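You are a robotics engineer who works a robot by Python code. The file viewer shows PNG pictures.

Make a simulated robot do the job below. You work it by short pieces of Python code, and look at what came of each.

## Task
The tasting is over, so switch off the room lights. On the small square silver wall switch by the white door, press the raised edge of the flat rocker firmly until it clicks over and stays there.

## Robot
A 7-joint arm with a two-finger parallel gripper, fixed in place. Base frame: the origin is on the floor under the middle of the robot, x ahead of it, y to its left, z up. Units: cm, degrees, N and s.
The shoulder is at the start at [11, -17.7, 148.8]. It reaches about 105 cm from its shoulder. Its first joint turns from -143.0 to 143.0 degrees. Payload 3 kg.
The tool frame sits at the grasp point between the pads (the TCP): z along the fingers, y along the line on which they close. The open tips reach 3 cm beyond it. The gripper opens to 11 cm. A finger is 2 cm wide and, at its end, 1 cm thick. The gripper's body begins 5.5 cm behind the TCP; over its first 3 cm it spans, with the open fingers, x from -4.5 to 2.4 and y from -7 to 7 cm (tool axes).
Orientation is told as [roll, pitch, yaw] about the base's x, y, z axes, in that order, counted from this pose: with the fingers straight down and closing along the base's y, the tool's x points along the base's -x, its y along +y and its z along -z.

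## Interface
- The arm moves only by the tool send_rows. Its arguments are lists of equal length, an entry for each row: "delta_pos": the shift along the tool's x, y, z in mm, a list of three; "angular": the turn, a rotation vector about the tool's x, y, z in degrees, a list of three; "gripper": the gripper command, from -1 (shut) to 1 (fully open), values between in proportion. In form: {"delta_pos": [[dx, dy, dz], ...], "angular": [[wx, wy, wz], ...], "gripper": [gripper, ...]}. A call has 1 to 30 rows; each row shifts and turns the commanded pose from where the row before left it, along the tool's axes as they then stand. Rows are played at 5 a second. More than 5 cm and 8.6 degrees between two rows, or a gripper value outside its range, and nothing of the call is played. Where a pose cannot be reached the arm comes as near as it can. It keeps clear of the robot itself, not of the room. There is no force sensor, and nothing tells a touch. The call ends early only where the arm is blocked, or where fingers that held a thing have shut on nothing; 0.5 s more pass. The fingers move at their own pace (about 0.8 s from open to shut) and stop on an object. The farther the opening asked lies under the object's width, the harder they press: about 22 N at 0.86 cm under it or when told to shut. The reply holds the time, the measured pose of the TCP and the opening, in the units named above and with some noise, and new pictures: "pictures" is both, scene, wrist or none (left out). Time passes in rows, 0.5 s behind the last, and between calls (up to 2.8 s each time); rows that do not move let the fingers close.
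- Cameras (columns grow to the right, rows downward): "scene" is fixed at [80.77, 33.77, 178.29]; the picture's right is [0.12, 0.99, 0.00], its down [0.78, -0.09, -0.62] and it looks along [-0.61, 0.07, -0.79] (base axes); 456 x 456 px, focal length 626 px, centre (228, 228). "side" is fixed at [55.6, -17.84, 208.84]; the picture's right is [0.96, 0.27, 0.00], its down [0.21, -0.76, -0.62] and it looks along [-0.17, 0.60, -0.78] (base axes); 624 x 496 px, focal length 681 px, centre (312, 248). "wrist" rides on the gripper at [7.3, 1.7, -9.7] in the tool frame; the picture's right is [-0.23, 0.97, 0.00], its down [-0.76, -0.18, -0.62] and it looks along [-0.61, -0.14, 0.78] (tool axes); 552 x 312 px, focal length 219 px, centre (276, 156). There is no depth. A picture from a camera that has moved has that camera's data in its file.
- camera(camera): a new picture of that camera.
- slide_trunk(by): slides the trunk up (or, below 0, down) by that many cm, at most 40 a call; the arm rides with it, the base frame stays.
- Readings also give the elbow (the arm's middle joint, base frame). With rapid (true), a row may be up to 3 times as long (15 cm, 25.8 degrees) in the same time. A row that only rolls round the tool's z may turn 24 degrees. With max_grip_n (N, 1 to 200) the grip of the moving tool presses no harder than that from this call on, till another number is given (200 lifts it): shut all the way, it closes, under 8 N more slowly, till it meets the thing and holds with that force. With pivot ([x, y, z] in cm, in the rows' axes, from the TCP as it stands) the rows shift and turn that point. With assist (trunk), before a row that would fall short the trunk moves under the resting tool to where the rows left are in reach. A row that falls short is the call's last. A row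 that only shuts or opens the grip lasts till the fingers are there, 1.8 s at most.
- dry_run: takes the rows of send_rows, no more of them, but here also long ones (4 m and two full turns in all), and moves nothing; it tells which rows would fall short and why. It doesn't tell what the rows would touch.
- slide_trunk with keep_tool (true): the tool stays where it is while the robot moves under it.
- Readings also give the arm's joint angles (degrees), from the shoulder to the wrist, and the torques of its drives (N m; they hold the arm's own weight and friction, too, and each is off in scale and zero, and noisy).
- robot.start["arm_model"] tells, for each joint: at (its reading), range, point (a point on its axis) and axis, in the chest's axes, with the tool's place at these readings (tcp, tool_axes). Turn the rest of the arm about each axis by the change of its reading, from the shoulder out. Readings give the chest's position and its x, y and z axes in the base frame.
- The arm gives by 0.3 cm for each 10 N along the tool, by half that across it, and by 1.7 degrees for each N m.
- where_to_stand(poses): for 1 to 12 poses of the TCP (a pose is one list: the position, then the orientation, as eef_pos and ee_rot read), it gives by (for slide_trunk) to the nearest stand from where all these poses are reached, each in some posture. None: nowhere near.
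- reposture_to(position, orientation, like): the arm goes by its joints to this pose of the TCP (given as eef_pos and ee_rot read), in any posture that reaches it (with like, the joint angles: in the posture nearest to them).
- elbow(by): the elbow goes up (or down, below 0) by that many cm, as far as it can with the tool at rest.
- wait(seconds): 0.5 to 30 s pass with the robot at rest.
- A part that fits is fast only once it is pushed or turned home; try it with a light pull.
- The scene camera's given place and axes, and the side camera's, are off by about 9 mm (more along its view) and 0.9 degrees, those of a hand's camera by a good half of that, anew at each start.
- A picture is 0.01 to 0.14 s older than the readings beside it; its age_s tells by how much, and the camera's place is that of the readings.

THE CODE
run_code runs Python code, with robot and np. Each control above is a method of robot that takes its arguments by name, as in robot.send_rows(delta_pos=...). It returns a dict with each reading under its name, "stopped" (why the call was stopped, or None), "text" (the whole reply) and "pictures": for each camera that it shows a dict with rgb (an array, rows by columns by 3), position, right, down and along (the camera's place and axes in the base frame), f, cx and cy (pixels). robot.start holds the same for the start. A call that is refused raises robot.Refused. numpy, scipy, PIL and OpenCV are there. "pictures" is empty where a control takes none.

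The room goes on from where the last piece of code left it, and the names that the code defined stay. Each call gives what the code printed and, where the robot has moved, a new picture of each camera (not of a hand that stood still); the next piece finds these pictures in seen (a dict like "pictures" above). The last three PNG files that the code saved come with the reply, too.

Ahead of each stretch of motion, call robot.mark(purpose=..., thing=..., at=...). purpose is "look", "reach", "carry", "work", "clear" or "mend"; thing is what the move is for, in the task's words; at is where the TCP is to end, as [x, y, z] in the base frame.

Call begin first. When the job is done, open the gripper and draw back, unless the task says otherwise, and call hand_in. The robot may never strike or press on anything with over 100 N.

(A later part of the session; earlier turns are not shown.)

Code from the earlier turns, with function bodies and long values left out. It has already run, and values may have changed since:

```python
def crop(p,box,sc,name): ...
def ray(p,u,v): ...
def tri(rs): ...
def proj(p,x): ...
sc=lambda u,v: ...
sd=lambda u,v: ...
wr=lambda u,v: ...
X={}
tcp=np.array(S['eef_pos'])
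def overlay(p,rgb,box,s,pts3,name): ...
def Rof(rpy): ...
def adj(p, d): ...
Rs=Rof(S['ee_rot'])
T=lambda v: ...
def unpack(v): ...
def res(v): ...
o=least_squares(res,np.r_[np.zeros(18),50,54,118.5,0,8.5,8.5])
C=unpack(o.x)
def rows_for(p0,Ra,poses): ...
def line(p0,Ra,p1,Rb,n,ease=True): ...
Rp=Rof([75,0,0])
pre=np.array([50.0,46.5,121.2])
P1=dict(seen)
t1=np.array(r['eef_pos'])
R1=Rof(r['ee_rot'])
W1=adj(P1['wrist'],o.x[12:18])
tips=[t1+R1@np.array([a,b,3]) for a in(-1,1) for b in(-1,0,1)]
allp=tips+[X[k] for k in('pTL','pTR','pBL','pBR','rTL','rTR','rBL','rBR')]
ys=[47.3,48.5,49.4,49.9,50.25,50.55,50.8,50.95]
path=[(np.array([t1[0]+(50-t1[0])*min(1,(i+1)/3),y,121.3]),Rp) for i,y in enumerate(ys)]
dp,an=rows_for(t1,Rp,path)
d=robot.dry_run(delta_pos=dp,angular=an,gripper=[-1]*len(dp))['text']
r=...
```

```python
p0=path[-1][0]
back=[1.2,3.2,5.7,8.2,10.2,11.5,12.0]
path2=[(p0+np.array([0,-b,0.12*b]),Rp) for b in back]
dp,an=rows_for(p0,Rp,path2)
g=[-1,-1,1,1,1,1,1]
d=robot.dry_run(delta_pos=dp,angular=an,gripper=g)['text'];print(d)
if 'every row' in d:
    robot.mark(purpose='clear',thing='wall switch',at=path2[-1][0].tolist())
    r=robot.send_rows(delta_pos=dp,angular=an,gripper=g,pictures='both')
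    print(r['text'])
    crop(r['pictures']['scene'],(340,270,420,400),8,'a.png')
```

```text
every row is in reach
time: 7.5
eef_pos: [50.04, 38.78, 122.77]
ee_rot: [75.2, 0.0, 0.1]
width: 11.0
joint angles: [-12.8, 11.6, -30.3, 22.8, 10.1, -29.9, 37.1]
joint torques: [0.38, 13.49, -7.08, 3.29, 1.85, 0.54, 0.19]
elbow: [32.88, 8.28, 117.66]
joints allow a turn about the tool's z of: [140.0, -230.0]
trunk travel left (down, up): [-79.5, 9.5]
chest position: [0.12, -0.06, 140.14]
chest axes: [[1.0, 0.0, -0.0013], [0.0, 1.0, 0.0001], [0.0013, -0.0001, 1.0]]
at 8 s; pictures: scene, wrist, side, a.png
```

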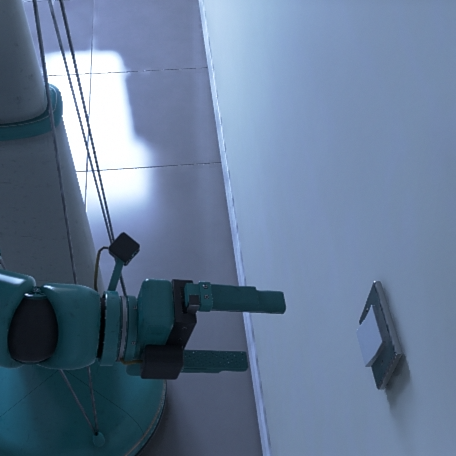

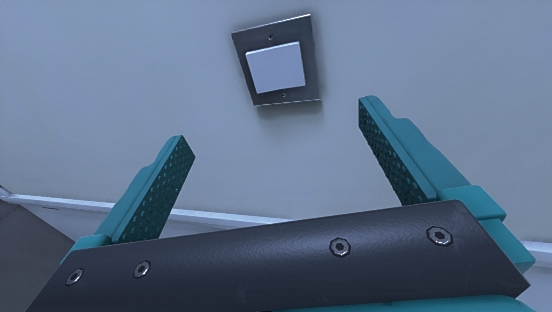

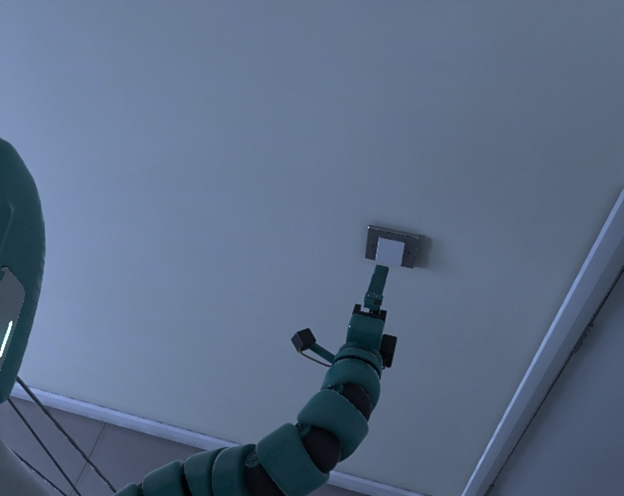

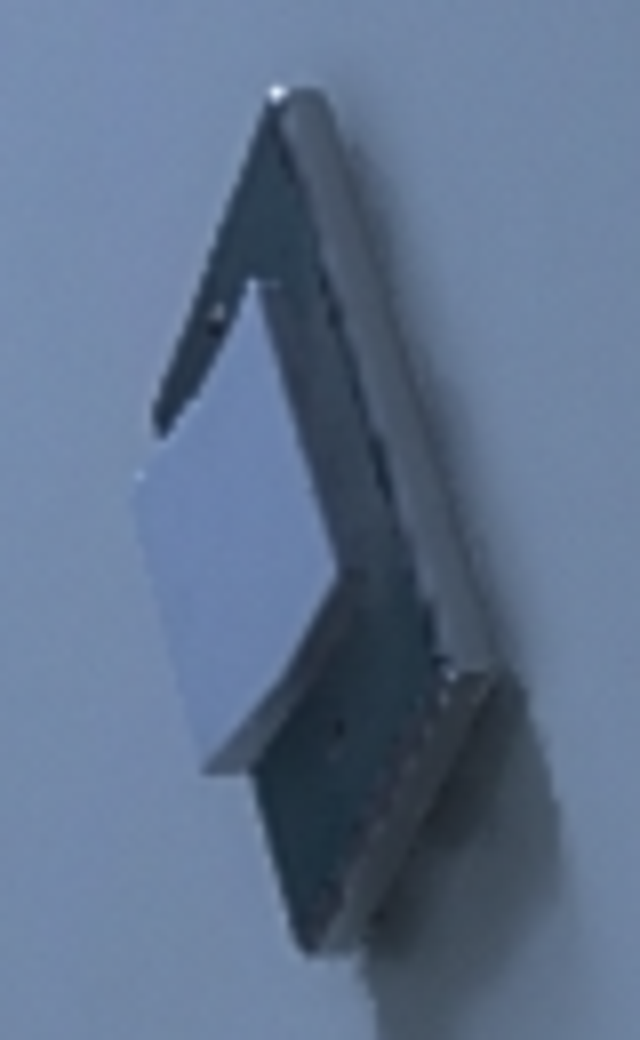

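Request:
hand_in()

```text
Handed in.
```

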